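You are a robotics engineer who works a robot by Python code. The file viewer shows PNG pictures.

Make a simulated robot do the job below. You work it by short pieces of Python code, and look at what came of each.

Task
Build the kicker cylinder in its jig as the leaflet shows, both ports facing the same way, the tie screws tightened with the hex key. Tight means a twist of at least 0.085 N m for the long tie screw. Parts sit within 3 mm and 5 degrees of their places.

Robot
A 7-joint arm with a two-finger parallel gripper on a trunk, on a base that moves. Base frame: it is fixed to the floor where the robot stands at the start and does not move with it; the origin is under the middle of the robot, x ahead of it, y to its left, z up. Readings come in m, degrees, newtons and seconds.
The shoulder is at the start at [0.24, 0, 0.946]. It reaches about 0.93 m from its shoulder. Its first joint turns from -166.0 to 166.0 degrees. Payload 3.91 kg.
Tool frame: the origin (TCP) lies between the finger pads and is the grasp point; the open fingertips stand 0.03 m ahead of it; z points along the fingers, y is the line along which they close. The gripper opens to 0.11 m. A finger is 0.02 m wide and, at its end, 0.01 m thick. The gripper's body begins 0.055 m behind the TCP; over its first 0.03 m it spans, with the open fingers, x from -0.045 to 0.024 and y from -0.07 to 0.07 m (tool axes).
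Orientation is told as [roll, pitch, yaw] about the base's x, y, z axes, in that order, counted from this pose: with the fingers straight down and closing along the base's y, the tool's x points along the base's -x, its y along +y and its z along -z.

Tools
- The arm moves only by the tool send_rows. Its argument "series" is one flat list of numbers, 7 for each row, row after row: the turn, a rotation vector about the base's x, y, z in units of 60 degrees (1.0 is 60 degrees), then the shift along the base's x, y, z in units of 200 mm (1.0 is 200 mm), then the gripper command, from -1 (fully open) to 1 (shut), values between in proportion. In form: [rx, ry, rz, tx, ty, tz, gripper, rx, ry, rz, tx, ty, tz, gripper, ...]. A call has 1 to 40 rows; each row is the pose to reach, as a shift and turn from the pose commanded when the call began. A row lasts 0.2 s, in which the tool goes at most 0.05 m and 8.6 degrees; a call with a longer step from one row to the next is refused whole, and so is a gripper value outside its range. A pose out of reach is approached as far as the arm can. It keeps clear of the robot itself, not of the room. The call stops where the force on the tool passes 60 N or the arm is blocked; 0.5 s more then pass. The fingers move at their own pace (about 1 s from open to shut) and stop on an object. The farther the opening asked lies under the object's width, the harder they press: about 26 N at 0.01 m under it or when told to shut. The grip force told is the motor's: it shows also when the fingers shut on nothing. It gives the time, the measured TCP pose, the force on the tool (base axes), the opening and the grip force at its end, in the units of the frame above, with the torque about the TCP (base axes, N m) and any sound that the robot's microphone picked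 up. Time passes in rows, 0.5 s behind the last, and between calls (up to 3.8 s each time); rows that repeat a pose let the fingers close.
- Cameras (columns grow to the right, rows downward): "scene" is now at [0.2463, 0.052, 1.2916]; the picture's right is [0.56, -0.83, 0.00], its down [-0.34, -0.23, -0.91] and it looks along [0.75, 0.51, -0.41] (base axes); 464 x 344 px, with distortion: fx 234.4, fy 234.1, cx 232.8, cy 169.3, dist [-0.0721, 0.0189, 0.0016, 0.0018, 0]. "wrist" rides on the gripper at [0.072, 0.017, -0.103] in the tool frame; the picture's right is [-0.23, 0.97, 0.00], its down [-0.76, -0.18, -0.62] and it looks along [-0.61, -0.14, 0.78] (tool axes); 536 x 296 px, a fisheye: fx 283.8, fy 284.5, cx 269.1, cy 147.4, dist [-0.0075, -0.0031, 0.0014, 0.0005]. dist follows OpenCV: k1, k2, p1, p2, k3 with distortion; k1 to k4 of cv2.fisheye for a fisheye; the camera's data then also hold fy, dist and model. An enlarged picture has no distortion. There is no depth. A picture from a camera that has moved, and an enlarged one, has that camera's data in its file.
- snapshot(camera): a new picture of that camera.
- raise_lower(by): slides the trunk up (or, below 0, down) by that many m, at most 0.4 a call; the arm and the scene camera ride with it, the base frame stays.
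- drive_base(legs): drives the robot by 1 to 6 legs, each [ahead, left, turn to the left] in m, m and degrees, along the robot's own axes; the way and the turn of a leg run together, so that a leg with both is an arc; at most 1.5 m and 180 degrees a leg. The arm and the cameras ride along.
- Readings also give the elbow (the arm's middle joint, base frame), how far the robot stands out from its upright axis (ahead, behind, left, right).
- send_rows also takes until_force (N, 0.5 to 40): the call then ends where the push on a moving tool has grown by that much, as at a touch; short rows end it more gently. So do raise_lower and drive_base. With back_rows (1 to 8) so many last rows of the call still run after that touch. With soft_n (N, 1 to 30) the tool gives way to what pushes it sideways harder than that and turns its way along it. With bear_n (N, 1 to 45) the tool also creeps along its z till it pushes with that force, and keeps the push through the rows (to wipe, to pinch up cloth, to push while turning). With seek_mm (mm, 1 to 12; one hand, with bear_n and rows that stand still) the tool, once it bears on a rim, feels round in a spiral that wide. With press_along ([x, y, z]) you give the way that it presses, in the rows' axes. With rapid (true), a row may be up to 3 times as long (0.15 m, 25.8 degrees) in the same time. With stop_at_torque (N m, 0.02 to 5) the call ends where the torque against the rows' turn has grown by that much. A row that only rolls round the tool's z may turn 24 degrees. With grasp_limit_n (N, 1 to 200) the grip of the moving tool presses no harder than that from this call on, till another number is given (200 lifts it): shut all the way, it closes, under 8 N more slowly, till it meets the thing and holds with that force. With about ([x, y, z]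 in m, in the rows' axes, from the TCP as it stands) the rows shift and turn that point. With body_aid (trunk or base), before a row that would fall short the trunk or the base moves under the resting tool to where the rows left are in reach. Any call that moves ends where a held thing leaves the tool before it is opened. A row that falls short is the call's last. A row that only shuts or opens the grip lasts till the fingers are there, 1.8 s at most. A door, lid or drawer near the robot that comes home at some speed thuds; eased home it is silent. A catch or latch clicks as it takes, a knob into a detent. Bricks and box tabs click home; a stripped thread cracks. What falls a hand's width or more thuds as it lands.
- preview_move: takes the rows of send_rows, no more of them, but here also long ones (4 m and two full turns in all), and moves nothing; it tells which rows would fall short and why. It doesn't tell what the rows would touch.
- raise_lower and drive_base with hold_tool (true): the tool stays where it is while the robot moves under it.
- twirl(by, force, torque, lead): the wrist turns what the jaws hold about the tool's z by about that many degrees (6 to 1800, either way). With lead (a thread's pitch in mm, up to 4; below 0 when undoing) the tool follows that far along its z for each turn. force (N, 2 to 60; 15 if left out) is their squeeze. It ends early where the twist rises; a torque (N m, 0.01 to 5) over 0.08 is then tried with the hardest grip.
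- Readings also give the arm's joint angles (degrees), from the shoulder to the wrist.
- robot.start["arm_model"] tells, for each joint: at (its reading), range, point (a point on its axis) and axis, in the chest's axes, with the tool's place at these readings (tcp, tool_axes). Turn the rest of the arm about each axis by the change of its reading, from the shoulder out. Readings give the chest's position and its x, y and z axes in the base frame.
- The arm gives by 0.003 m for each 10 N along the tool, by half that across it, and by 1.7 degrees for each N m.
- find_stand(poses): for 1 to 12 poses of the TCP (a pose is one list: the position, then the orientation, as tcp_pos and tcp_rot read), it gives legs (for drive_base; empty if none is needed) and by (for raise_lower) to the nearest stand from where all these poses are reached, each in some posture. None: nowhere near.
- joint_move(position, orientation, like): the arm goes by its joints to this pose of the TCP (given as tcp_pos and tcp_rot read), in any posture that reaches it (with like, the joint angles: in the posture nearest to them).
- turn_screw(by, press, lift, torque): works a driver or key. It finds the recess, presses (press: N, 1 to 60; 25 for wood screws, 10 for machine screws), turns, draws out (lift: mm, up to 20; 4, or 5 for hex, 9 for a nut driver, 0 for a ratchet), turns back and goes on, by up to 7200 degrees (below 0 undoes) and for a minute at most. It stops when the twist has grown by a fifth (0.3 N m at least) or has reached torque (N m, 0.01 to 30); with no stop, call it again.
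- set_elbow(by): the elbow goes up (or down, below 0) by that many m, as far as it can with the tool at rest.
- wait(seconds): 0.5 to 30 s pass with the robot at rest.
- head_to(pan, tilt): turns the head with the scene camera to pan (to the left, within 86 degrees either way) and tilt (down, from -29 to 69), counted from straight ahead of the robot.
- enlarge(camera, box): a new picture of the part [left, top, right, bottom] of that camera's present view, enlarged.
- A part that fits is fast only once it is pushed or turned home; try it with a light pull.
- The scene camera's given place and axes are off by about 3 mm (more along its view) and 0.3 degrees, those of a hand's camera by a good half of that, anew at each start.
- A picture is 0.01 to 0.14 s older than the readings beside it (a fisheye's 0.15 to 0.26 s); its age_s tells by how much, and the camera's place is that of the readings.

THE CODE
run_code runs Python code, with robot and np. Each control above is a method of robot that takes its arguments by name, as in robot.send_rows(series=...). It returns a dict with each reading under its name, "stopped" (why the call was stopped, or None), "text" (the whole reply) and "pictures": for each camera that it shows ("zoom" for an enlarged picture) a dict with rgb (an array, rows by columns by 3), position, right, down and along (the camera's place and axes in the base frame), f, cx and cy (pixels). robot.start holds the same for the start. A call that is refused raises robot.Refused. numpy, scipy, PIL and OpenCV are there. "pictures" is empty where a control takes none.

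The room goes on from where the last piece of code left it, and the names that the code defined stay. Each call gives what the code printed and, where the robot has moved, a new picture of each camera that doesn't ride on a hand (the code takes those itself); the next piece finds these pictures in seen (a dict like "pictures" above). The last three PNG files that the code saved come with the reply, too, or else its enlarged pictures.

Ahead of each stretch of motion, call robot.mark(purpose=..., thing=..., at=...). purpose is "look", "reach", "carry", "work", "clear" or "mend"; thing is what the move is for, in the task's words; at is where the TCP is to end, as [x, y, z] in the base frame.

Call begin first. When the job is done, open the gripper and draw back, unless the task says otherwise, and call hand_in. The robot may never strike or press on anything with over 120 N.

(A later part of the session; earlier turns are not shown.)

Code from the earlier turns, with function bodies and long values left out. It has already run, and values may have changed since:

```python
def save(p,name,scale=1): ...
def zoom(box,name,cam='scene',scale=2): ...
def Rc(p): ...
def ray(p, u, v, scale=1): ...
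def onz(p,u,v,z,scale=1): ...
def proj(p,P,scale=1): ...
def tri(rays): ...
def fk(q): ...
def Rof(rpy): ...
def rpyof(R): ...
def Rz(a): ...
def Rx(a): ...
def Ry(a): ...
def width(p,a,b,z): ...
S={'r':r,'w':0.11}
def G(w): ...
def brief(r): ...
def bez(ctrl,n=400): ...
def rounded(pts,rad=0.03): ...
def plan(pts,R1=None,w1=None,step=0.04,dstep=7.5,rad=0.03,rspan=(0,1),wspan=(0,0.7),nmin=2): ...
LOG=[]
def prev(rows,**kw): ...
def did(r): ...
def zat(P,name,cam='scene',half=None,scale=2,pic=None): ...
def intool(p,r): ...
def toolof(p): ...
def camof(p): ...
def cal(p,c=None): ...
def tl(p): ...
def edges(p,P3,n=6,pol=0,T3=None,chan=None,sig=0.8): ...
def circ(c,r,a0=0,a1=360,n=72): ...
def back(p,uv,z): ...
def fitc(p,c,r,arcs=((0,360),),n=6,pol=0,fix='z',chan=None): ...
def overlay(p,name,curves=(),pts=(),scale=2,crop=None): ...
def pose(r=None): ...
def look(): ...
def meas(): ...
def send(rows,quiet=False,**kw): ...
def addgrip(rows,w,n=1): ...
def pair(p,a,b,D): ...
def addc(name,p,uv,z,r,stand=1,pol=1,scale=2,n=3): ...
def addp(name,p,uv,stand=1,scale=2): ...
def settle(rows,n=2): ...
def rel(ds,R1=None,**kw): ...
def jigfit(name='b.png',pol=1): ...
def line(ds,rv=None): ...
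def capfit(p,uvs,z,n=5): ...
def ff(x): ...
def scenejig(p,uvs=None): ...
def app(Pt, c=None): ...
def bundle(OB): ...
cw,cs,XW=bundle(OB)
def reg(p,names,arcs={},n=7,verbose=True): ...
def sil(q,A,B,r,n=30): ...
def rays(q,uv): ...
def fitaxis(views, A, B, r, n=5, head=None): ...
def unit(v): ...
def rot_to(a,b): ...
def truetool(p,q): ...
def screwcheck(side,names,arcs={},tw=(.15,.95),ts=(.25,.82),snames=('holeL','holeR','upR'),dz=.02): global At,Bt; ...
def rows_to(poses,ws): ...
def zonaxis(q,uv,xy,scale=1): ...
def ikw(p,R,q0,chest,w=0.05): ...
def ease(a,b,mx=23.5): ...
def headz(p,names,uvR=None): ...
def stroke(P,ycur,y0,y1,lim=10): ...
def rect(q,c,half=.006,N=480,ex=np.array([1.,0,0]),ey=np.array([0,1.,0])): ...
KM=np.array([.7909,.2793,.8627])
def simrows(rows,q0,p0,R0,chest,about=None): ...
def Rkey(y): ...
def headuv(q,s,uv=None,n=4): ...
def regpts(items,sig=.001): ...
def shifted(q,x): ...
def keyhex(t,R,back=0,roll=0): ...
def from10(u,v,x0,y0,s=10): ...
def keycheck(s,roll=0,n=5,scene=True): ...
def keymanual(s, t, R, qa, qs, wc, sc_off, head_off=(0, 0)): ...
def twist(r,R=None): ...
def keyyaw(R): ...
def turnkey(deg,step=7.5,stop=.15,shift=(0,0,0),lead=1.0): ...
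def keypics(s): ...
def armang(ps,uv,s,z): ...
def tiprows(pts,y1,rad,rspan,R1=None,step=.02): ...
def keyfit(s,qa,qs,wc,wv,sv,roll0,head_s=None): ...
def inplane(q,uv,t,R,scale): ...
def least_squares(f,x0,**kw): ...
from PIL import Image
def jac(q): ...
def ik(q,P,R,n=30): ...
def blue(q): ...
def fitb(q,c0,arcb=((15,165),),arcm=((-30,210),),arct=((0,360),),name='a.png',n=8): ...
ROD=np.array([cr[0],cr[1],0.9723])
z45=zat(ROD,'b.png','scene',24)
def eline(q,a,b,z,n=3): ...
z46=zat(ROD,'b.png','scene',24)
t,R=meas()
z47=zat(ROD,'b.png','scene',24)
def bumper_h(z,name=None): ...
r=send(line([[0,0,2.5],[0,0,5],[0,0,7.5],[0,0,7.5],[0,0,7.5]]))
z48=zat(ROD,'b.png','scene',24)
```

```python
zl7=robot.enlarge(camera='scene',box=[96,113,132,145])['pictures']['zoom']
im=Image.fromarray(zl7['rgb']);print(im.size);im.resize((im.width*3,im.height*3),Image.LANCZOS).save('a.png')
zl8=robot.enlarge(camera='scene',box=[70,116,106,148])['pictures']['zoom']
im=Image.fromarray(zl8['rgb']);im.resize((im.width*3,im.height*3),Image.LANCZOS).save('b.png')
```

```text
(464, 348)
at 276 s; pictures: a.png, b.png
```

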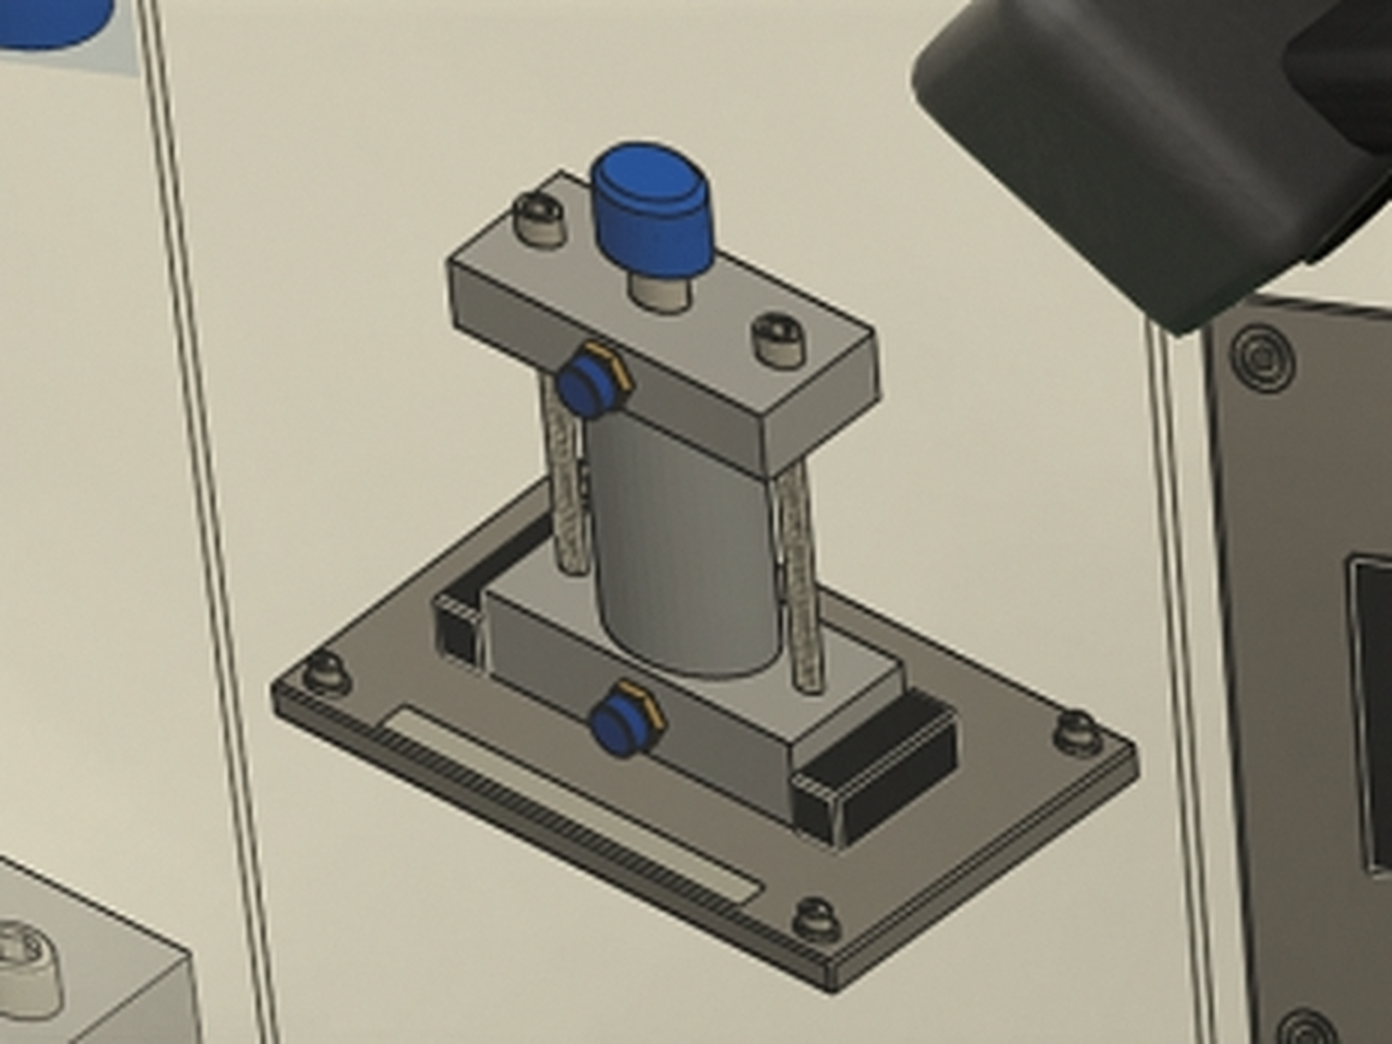

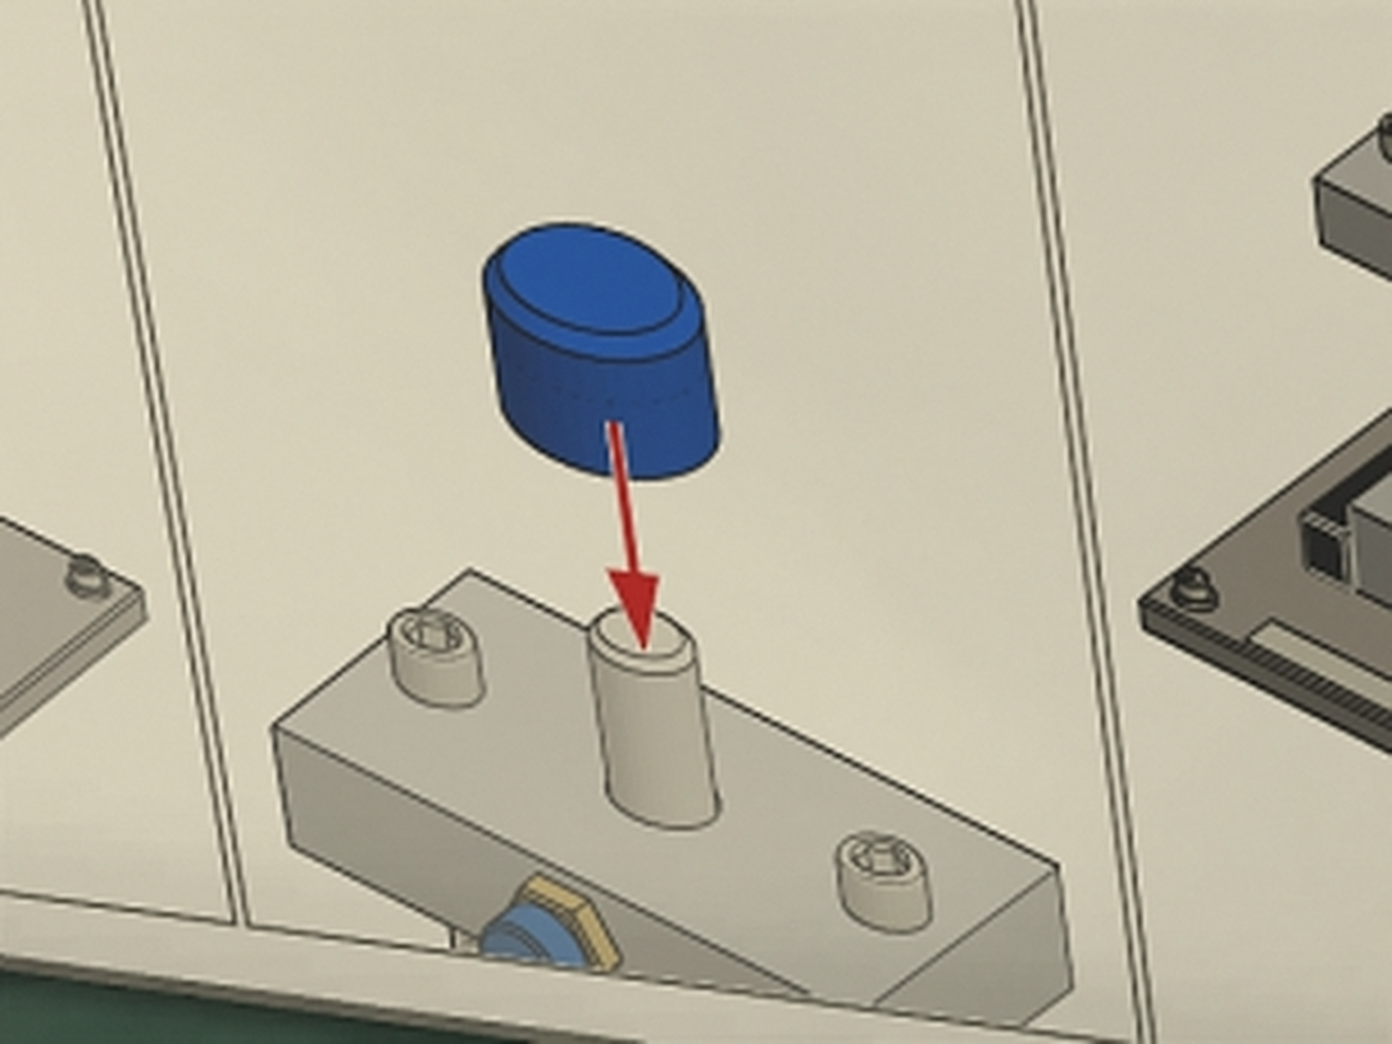

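```python
S['cmd']=meas()
r=send(line([[-0.3,-0.8,1.5],[-0.3,-0.8,3],[-0.3,-0.8,4.5],[-0.3,-0.8,6],[-0.3,-0.8,6],[-0.3,-0.8,6],[-0.3,-0.8,6]]),until_force=5)
z49=zat(ROD,'b.png','scene',24);print(bumper_h(z49))
w49=zat(ROD+[0,0.005,0.0],'a.png','wrist',70)
z49j=zat(np.array([0.798,0.579,0.91]),'c.png','scene',42)
```

```text
time_s: 277.8 | tcp_pos: [0.7981, 0.5798, 0.995] | tcp_rot: [-0.2, 0.0, -76.9] | wrist_force: [-0.2, 0.8, -0.4] | mean force: [0.13, 0.18, -1.13] | ft_torque: [0.02, 0.05, -0.02] | gripper_width: 0.0229 | grasp_force: 26.1 | joint angles: [26.0, 106.9, -76.6, 123.7, -68.5, 91.4, -3.8] | elbow: [0.8237, 0.2179, 1.1795] | joints allow a turn about the tool's z of: [180.0, -170.0] | chest position: [0.4033, 0.3419, 1.0655]
   cam-tool [0.7983 0.5784 0.9938] [ -0.16  -0.02 -76.91] err mm [-0.7 -0.7 -1.5] [ 0.06  0.06 -0.11]
(0.008580235760061866, array([0.7979, 0.5788, 0.9681]))
at 278 s; pictures: scene, b.png, a.png, c.png
```

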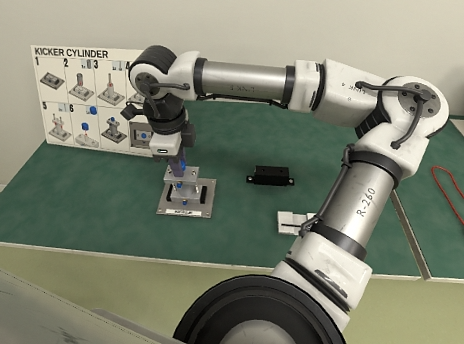

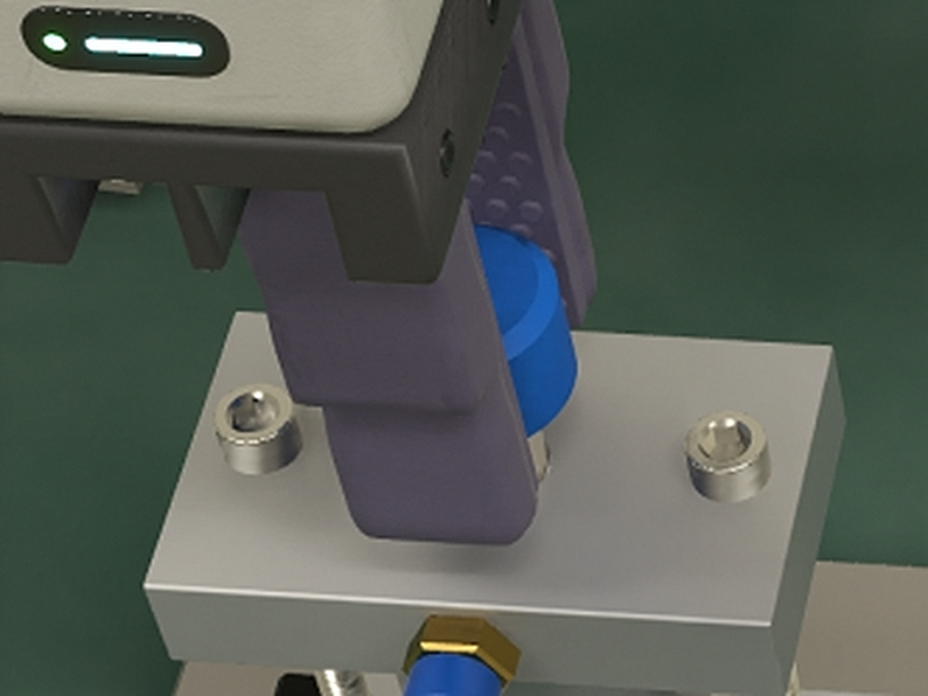

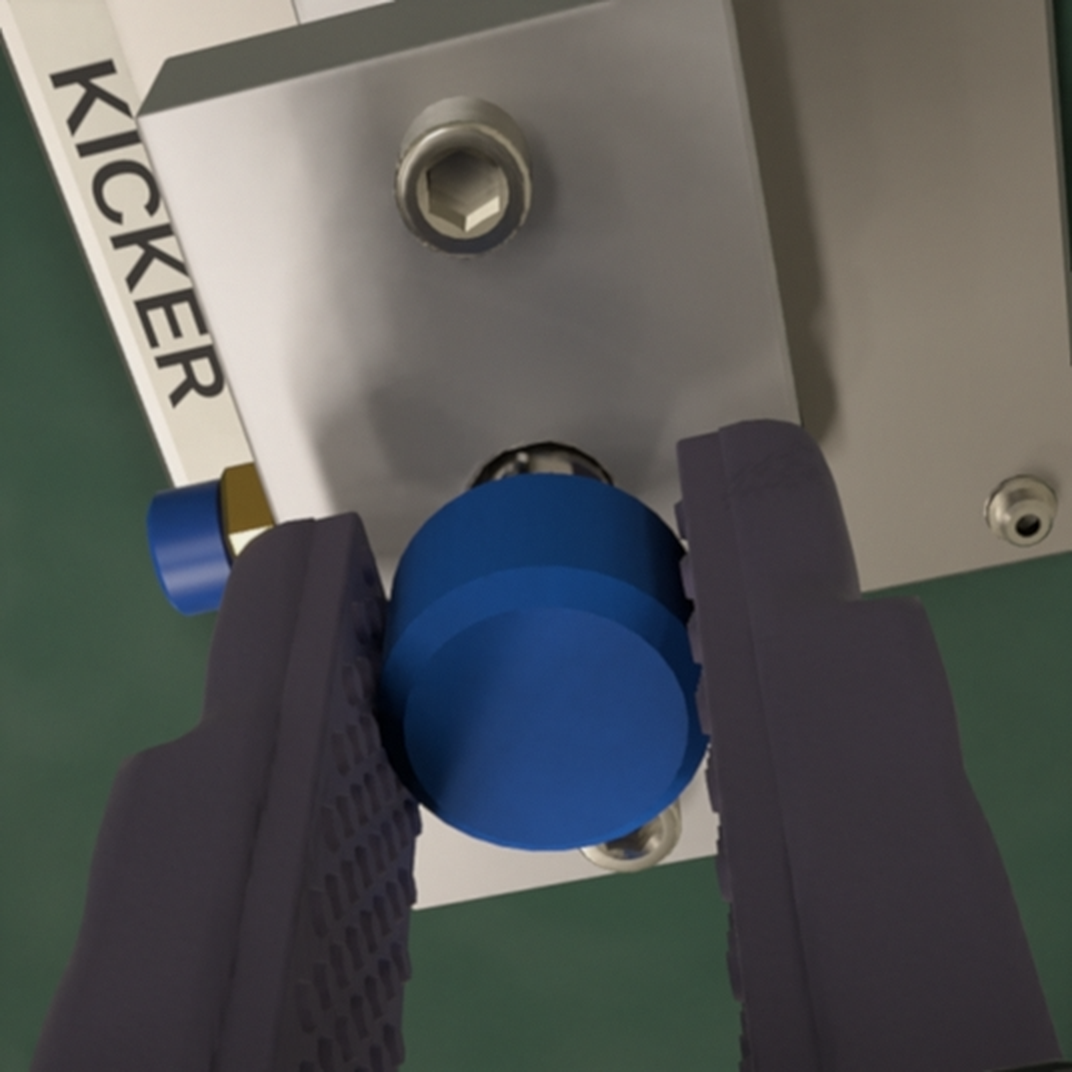

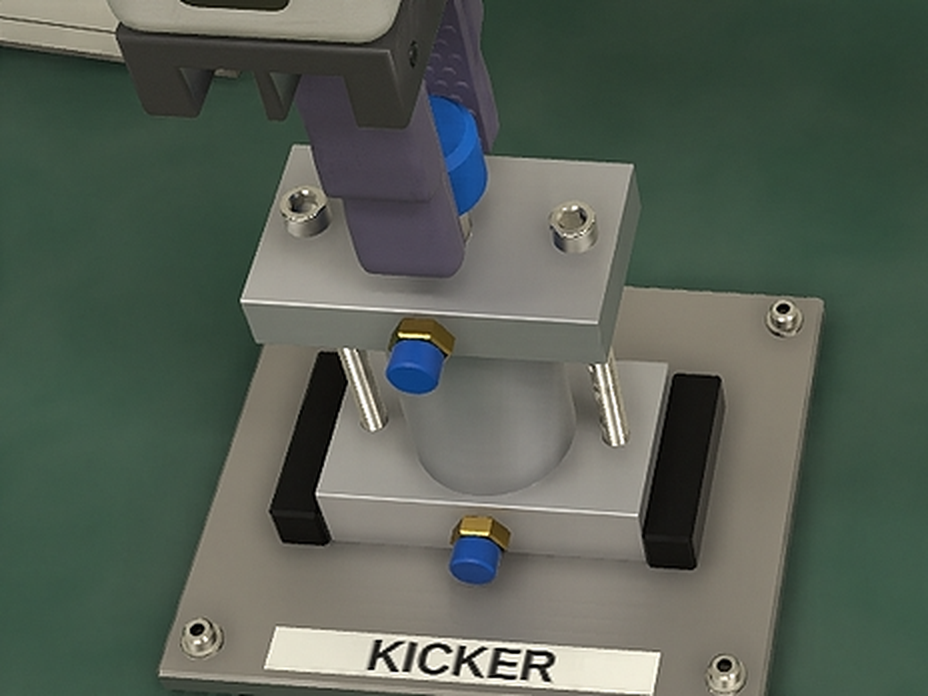

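```python
r=send(line([[0,0.2,-2],[0,0.2,-4.2],[0,0.2,-6.4],[0,0.2,-6.4]]))
z50=zat(ROD,'b.png','scene',24);print(bumper_h(z50))
```

```text
time_s: 278.7 | tcp_pos: [0.7979, 0.5784, 0.99] | tcp_rot: [-0.2, 0.0, -76.9] | wrist_force: [0.1, 0.0, 1.7] | ft_torque: [0.02, 0.0, 0.01] | gripper_width: 0.0229 | grasp_force: 26.3 | joint angles: [25.9, 106.6, -77.2, 124.0, -69.1, 90.9, -3.7] | elbow: [0.8254, 0.2185, 1.1758] | joints allow a turn about the tool's z of: [180.0, -170.0] | chest position: [0.4031, 0.3419, 1.0656]
   cam-tool [0.7981 0.5792 0.9891] [ -0.11  -0.04 -76.84] err mm [-0.9 -0.1  0.2] [ 0.04  0.01 -0.04]
(0.008074586052560923, array([0.7975, 0.5794, 0.9633]))
at 279 s; pictures: scene, b.png
```

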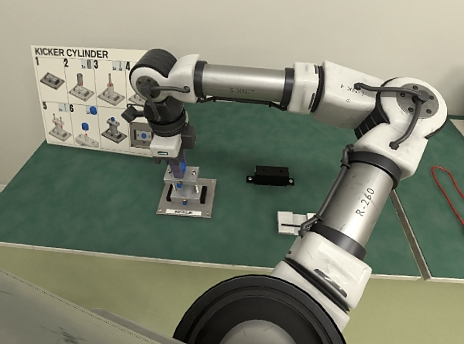

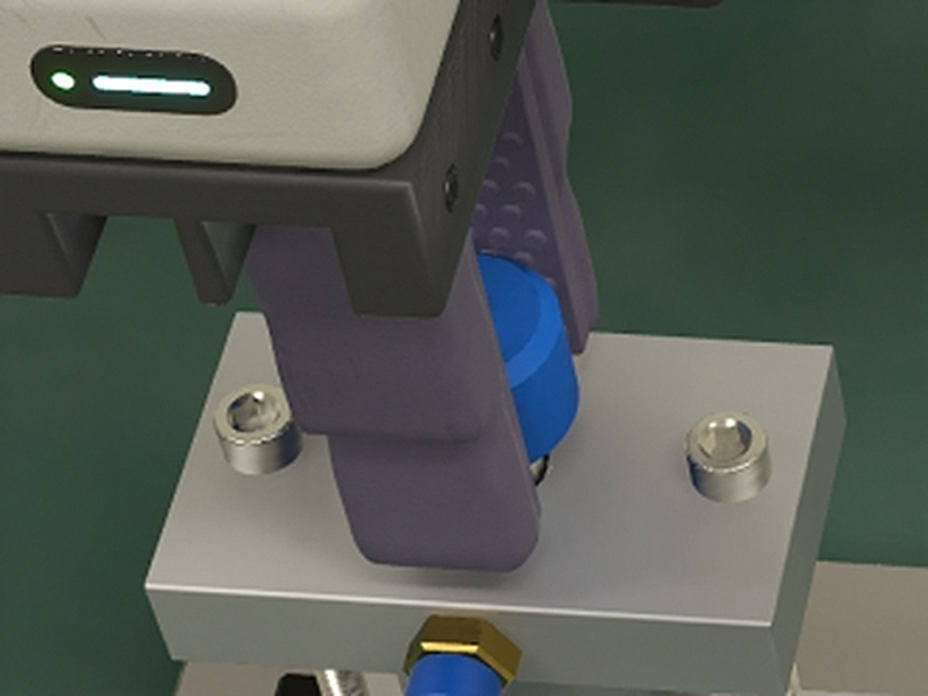

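```python
p0,R0=pose()
PE=p0+[0.0,-0.05,0.13]
robot.mark(purpose='clear',thing='bumper',at=[float(x) for x in PE])
S['w']=0.044
rows=np.vstack([line([[0,0,0]]),plan([p0+[0,0,0.065],PE],w1=0.06,step=0.035)])
r=send(rows)
zF=zat(np.array([0.798,0.579,0.915]),'a.png','scene',42)
zF2=zat(ROD-[0,0,0.01],'b.png','scene',24)
wF=zat(np.array([0.798,0.579,0.93]),'c.png','wrist',65)
```

```text
time_s: 281.6 | tcp_pos: [0.8013, 0.5275, 1.1172] | tcp_rot: [-0.4, 0.4, -76.8] | wrist_force: [-0.6, -0.8, 0.9] | ft_torque: [-0.04, -0.04, 0.02] | gripper_width: 0.0606 | grasp_force: 0.0 | joint angles: [33.7, 112.2, -60.2, 117.3, -55.3, 103.4, -10.0] | elbow: [0.7917, 0.1798, 1.2171] | joints allow a turn about the tool's z of: [190.0, -170.0] | chest position: [0.4033, 0.3419, 1.0655]
   cam-tool [0.7981 0.5292 1.1177] [ -0.36   0.3  -76.87] err mm [-0.9 -0.1 -1.1] [ 0.33  0.33 -0.06]
at 282 s; pictures: scene, a.png, b.png, c.png
```

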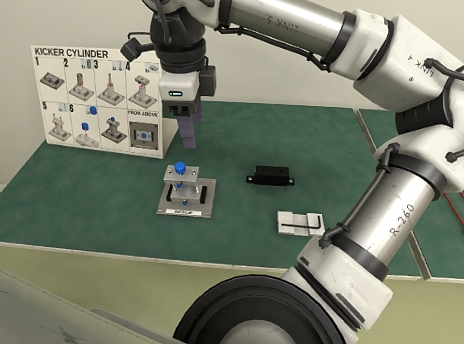

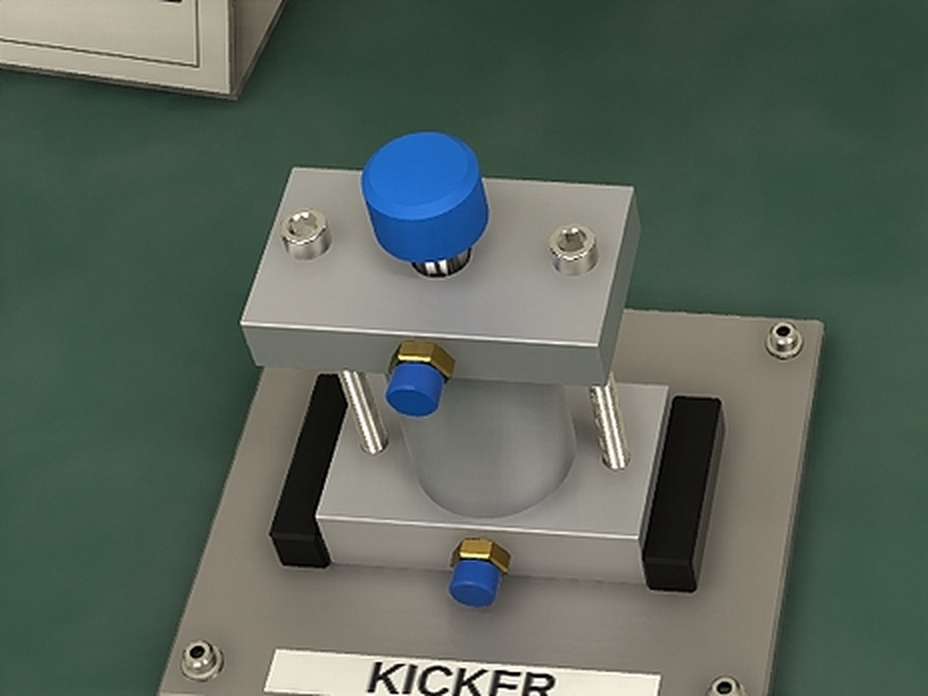

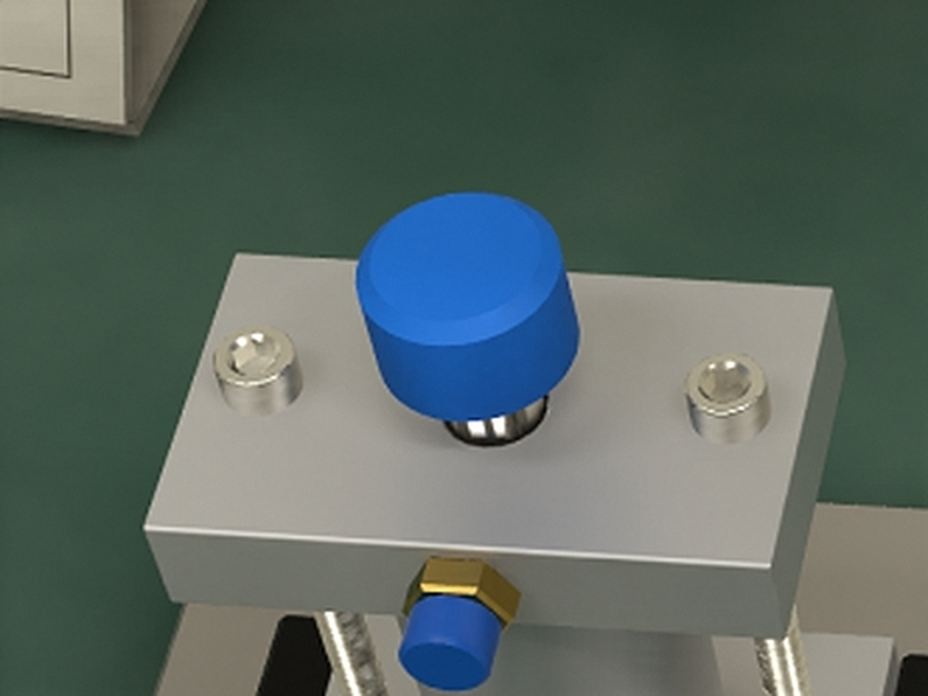

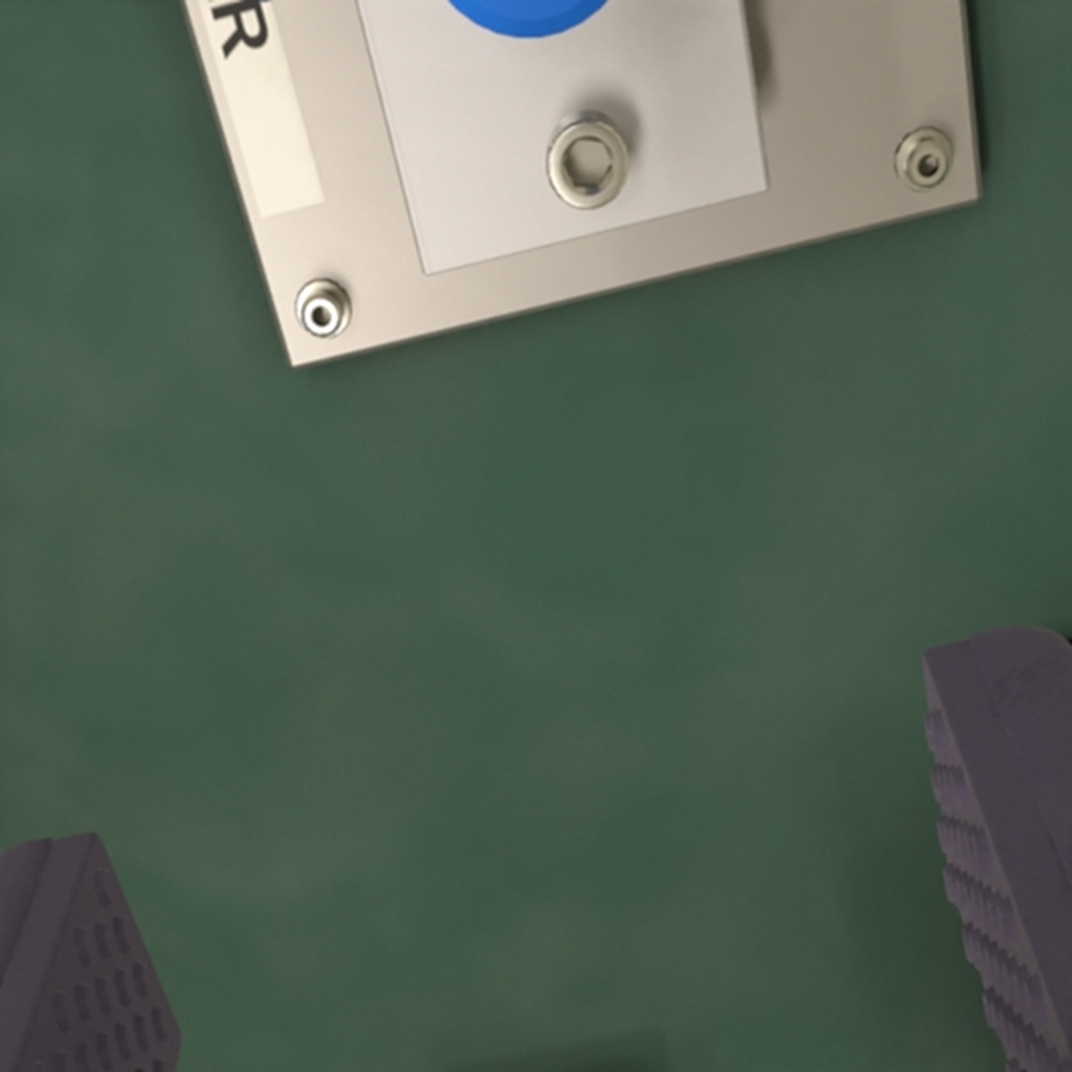

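```python
q=cal(zF)
def ang(P): 
    d=np.linalg.svd(P[:,:2]-P[:,:2].mean(0))[2][0];d*=np.sign(d[1]);return np.degrees(np.arctan2(-d[0],d[1]))
zb_=0.9522-0.076
top=eline(q,(250,323),(590,343),0.9522);bot=eline(q,(325,518),(630,536),zb_)
print('yaw top',ang(top),'bottom',ang(bot),'jig 12.95')
print('top centre',np.mean([onz(q,u,v,0.9522,2) for u,v in[(240,322),(293,167),(634,187),(600,344)]],0)*1000)
print('bottom centre',np.mean([onz(q,u,v,zb_,2) for u,v in[(316,517),(668,386)]],0)*1000,{k:np.round(XW[k]*1000,1) for k in('holeL','holeR')})
q2=cal(zF2);b,rb,e,_=fitc(blue(q2),[0.7976,0.5793,0.9633],0.012,arcs=((135,295),),n=5);print('bumper',b*1000,rb*1000,e)
zk=zat(KM,'b.png','scene',40);qk=cal(zk);a_=onz(qk,441,328,0.8652,2);print('key mark',a_*1000,'was',KM*1000)
zl=robot.enlarge(camera='scene',box=[25,42,175,162])['pictures']['zoom']
im=Image.fromarray(zl['rgb']);im.resize((im.width*3,im.height*3),Image.LANCZOS).save('a.png')
```

```text
yaw top 13.084956773458579 bottom 13.030219574195826 jig 12.95
top centre [797.7982 579.1532 952.2   ]
bottom centre [798.9662 579.6884 876.2   ] {'holeL': array([791.6, 607.4, 877.3]), 'holeR': array([804.6, 550.8, 877.3])}
bumper [797.9314 579.501  963.3   ] 12.001095449411396 0.010697472109585417
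key mark [792.5273 280.1418 865.2   ] was [790.9 279.3 862.7]
at 282 s; pictures: b.png, a.png
```

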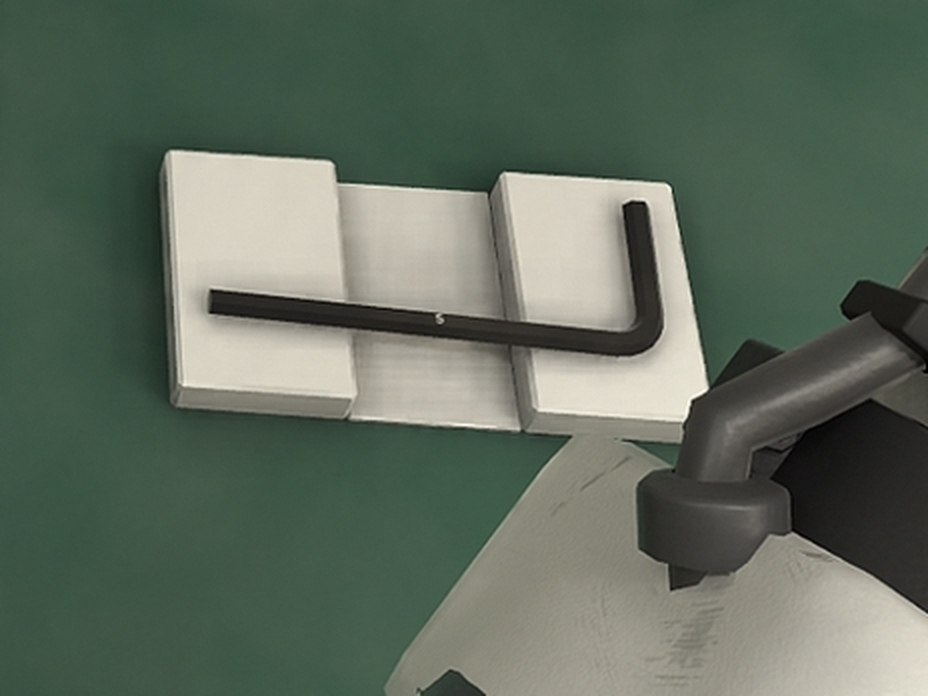

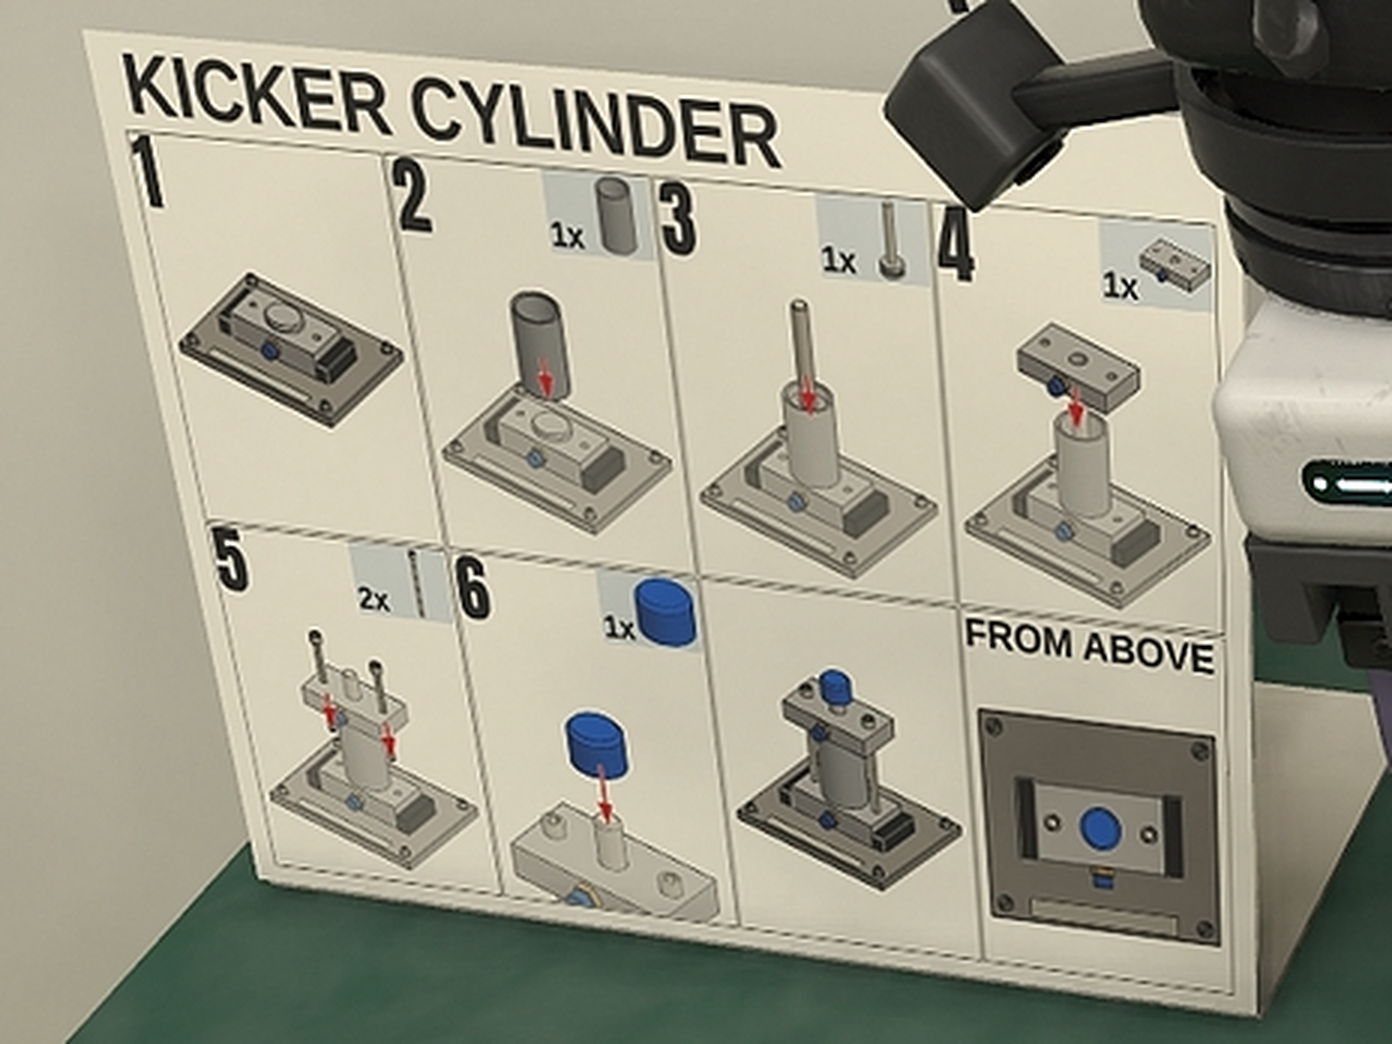

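Request:
hand_in()

```text
Handed in.
```

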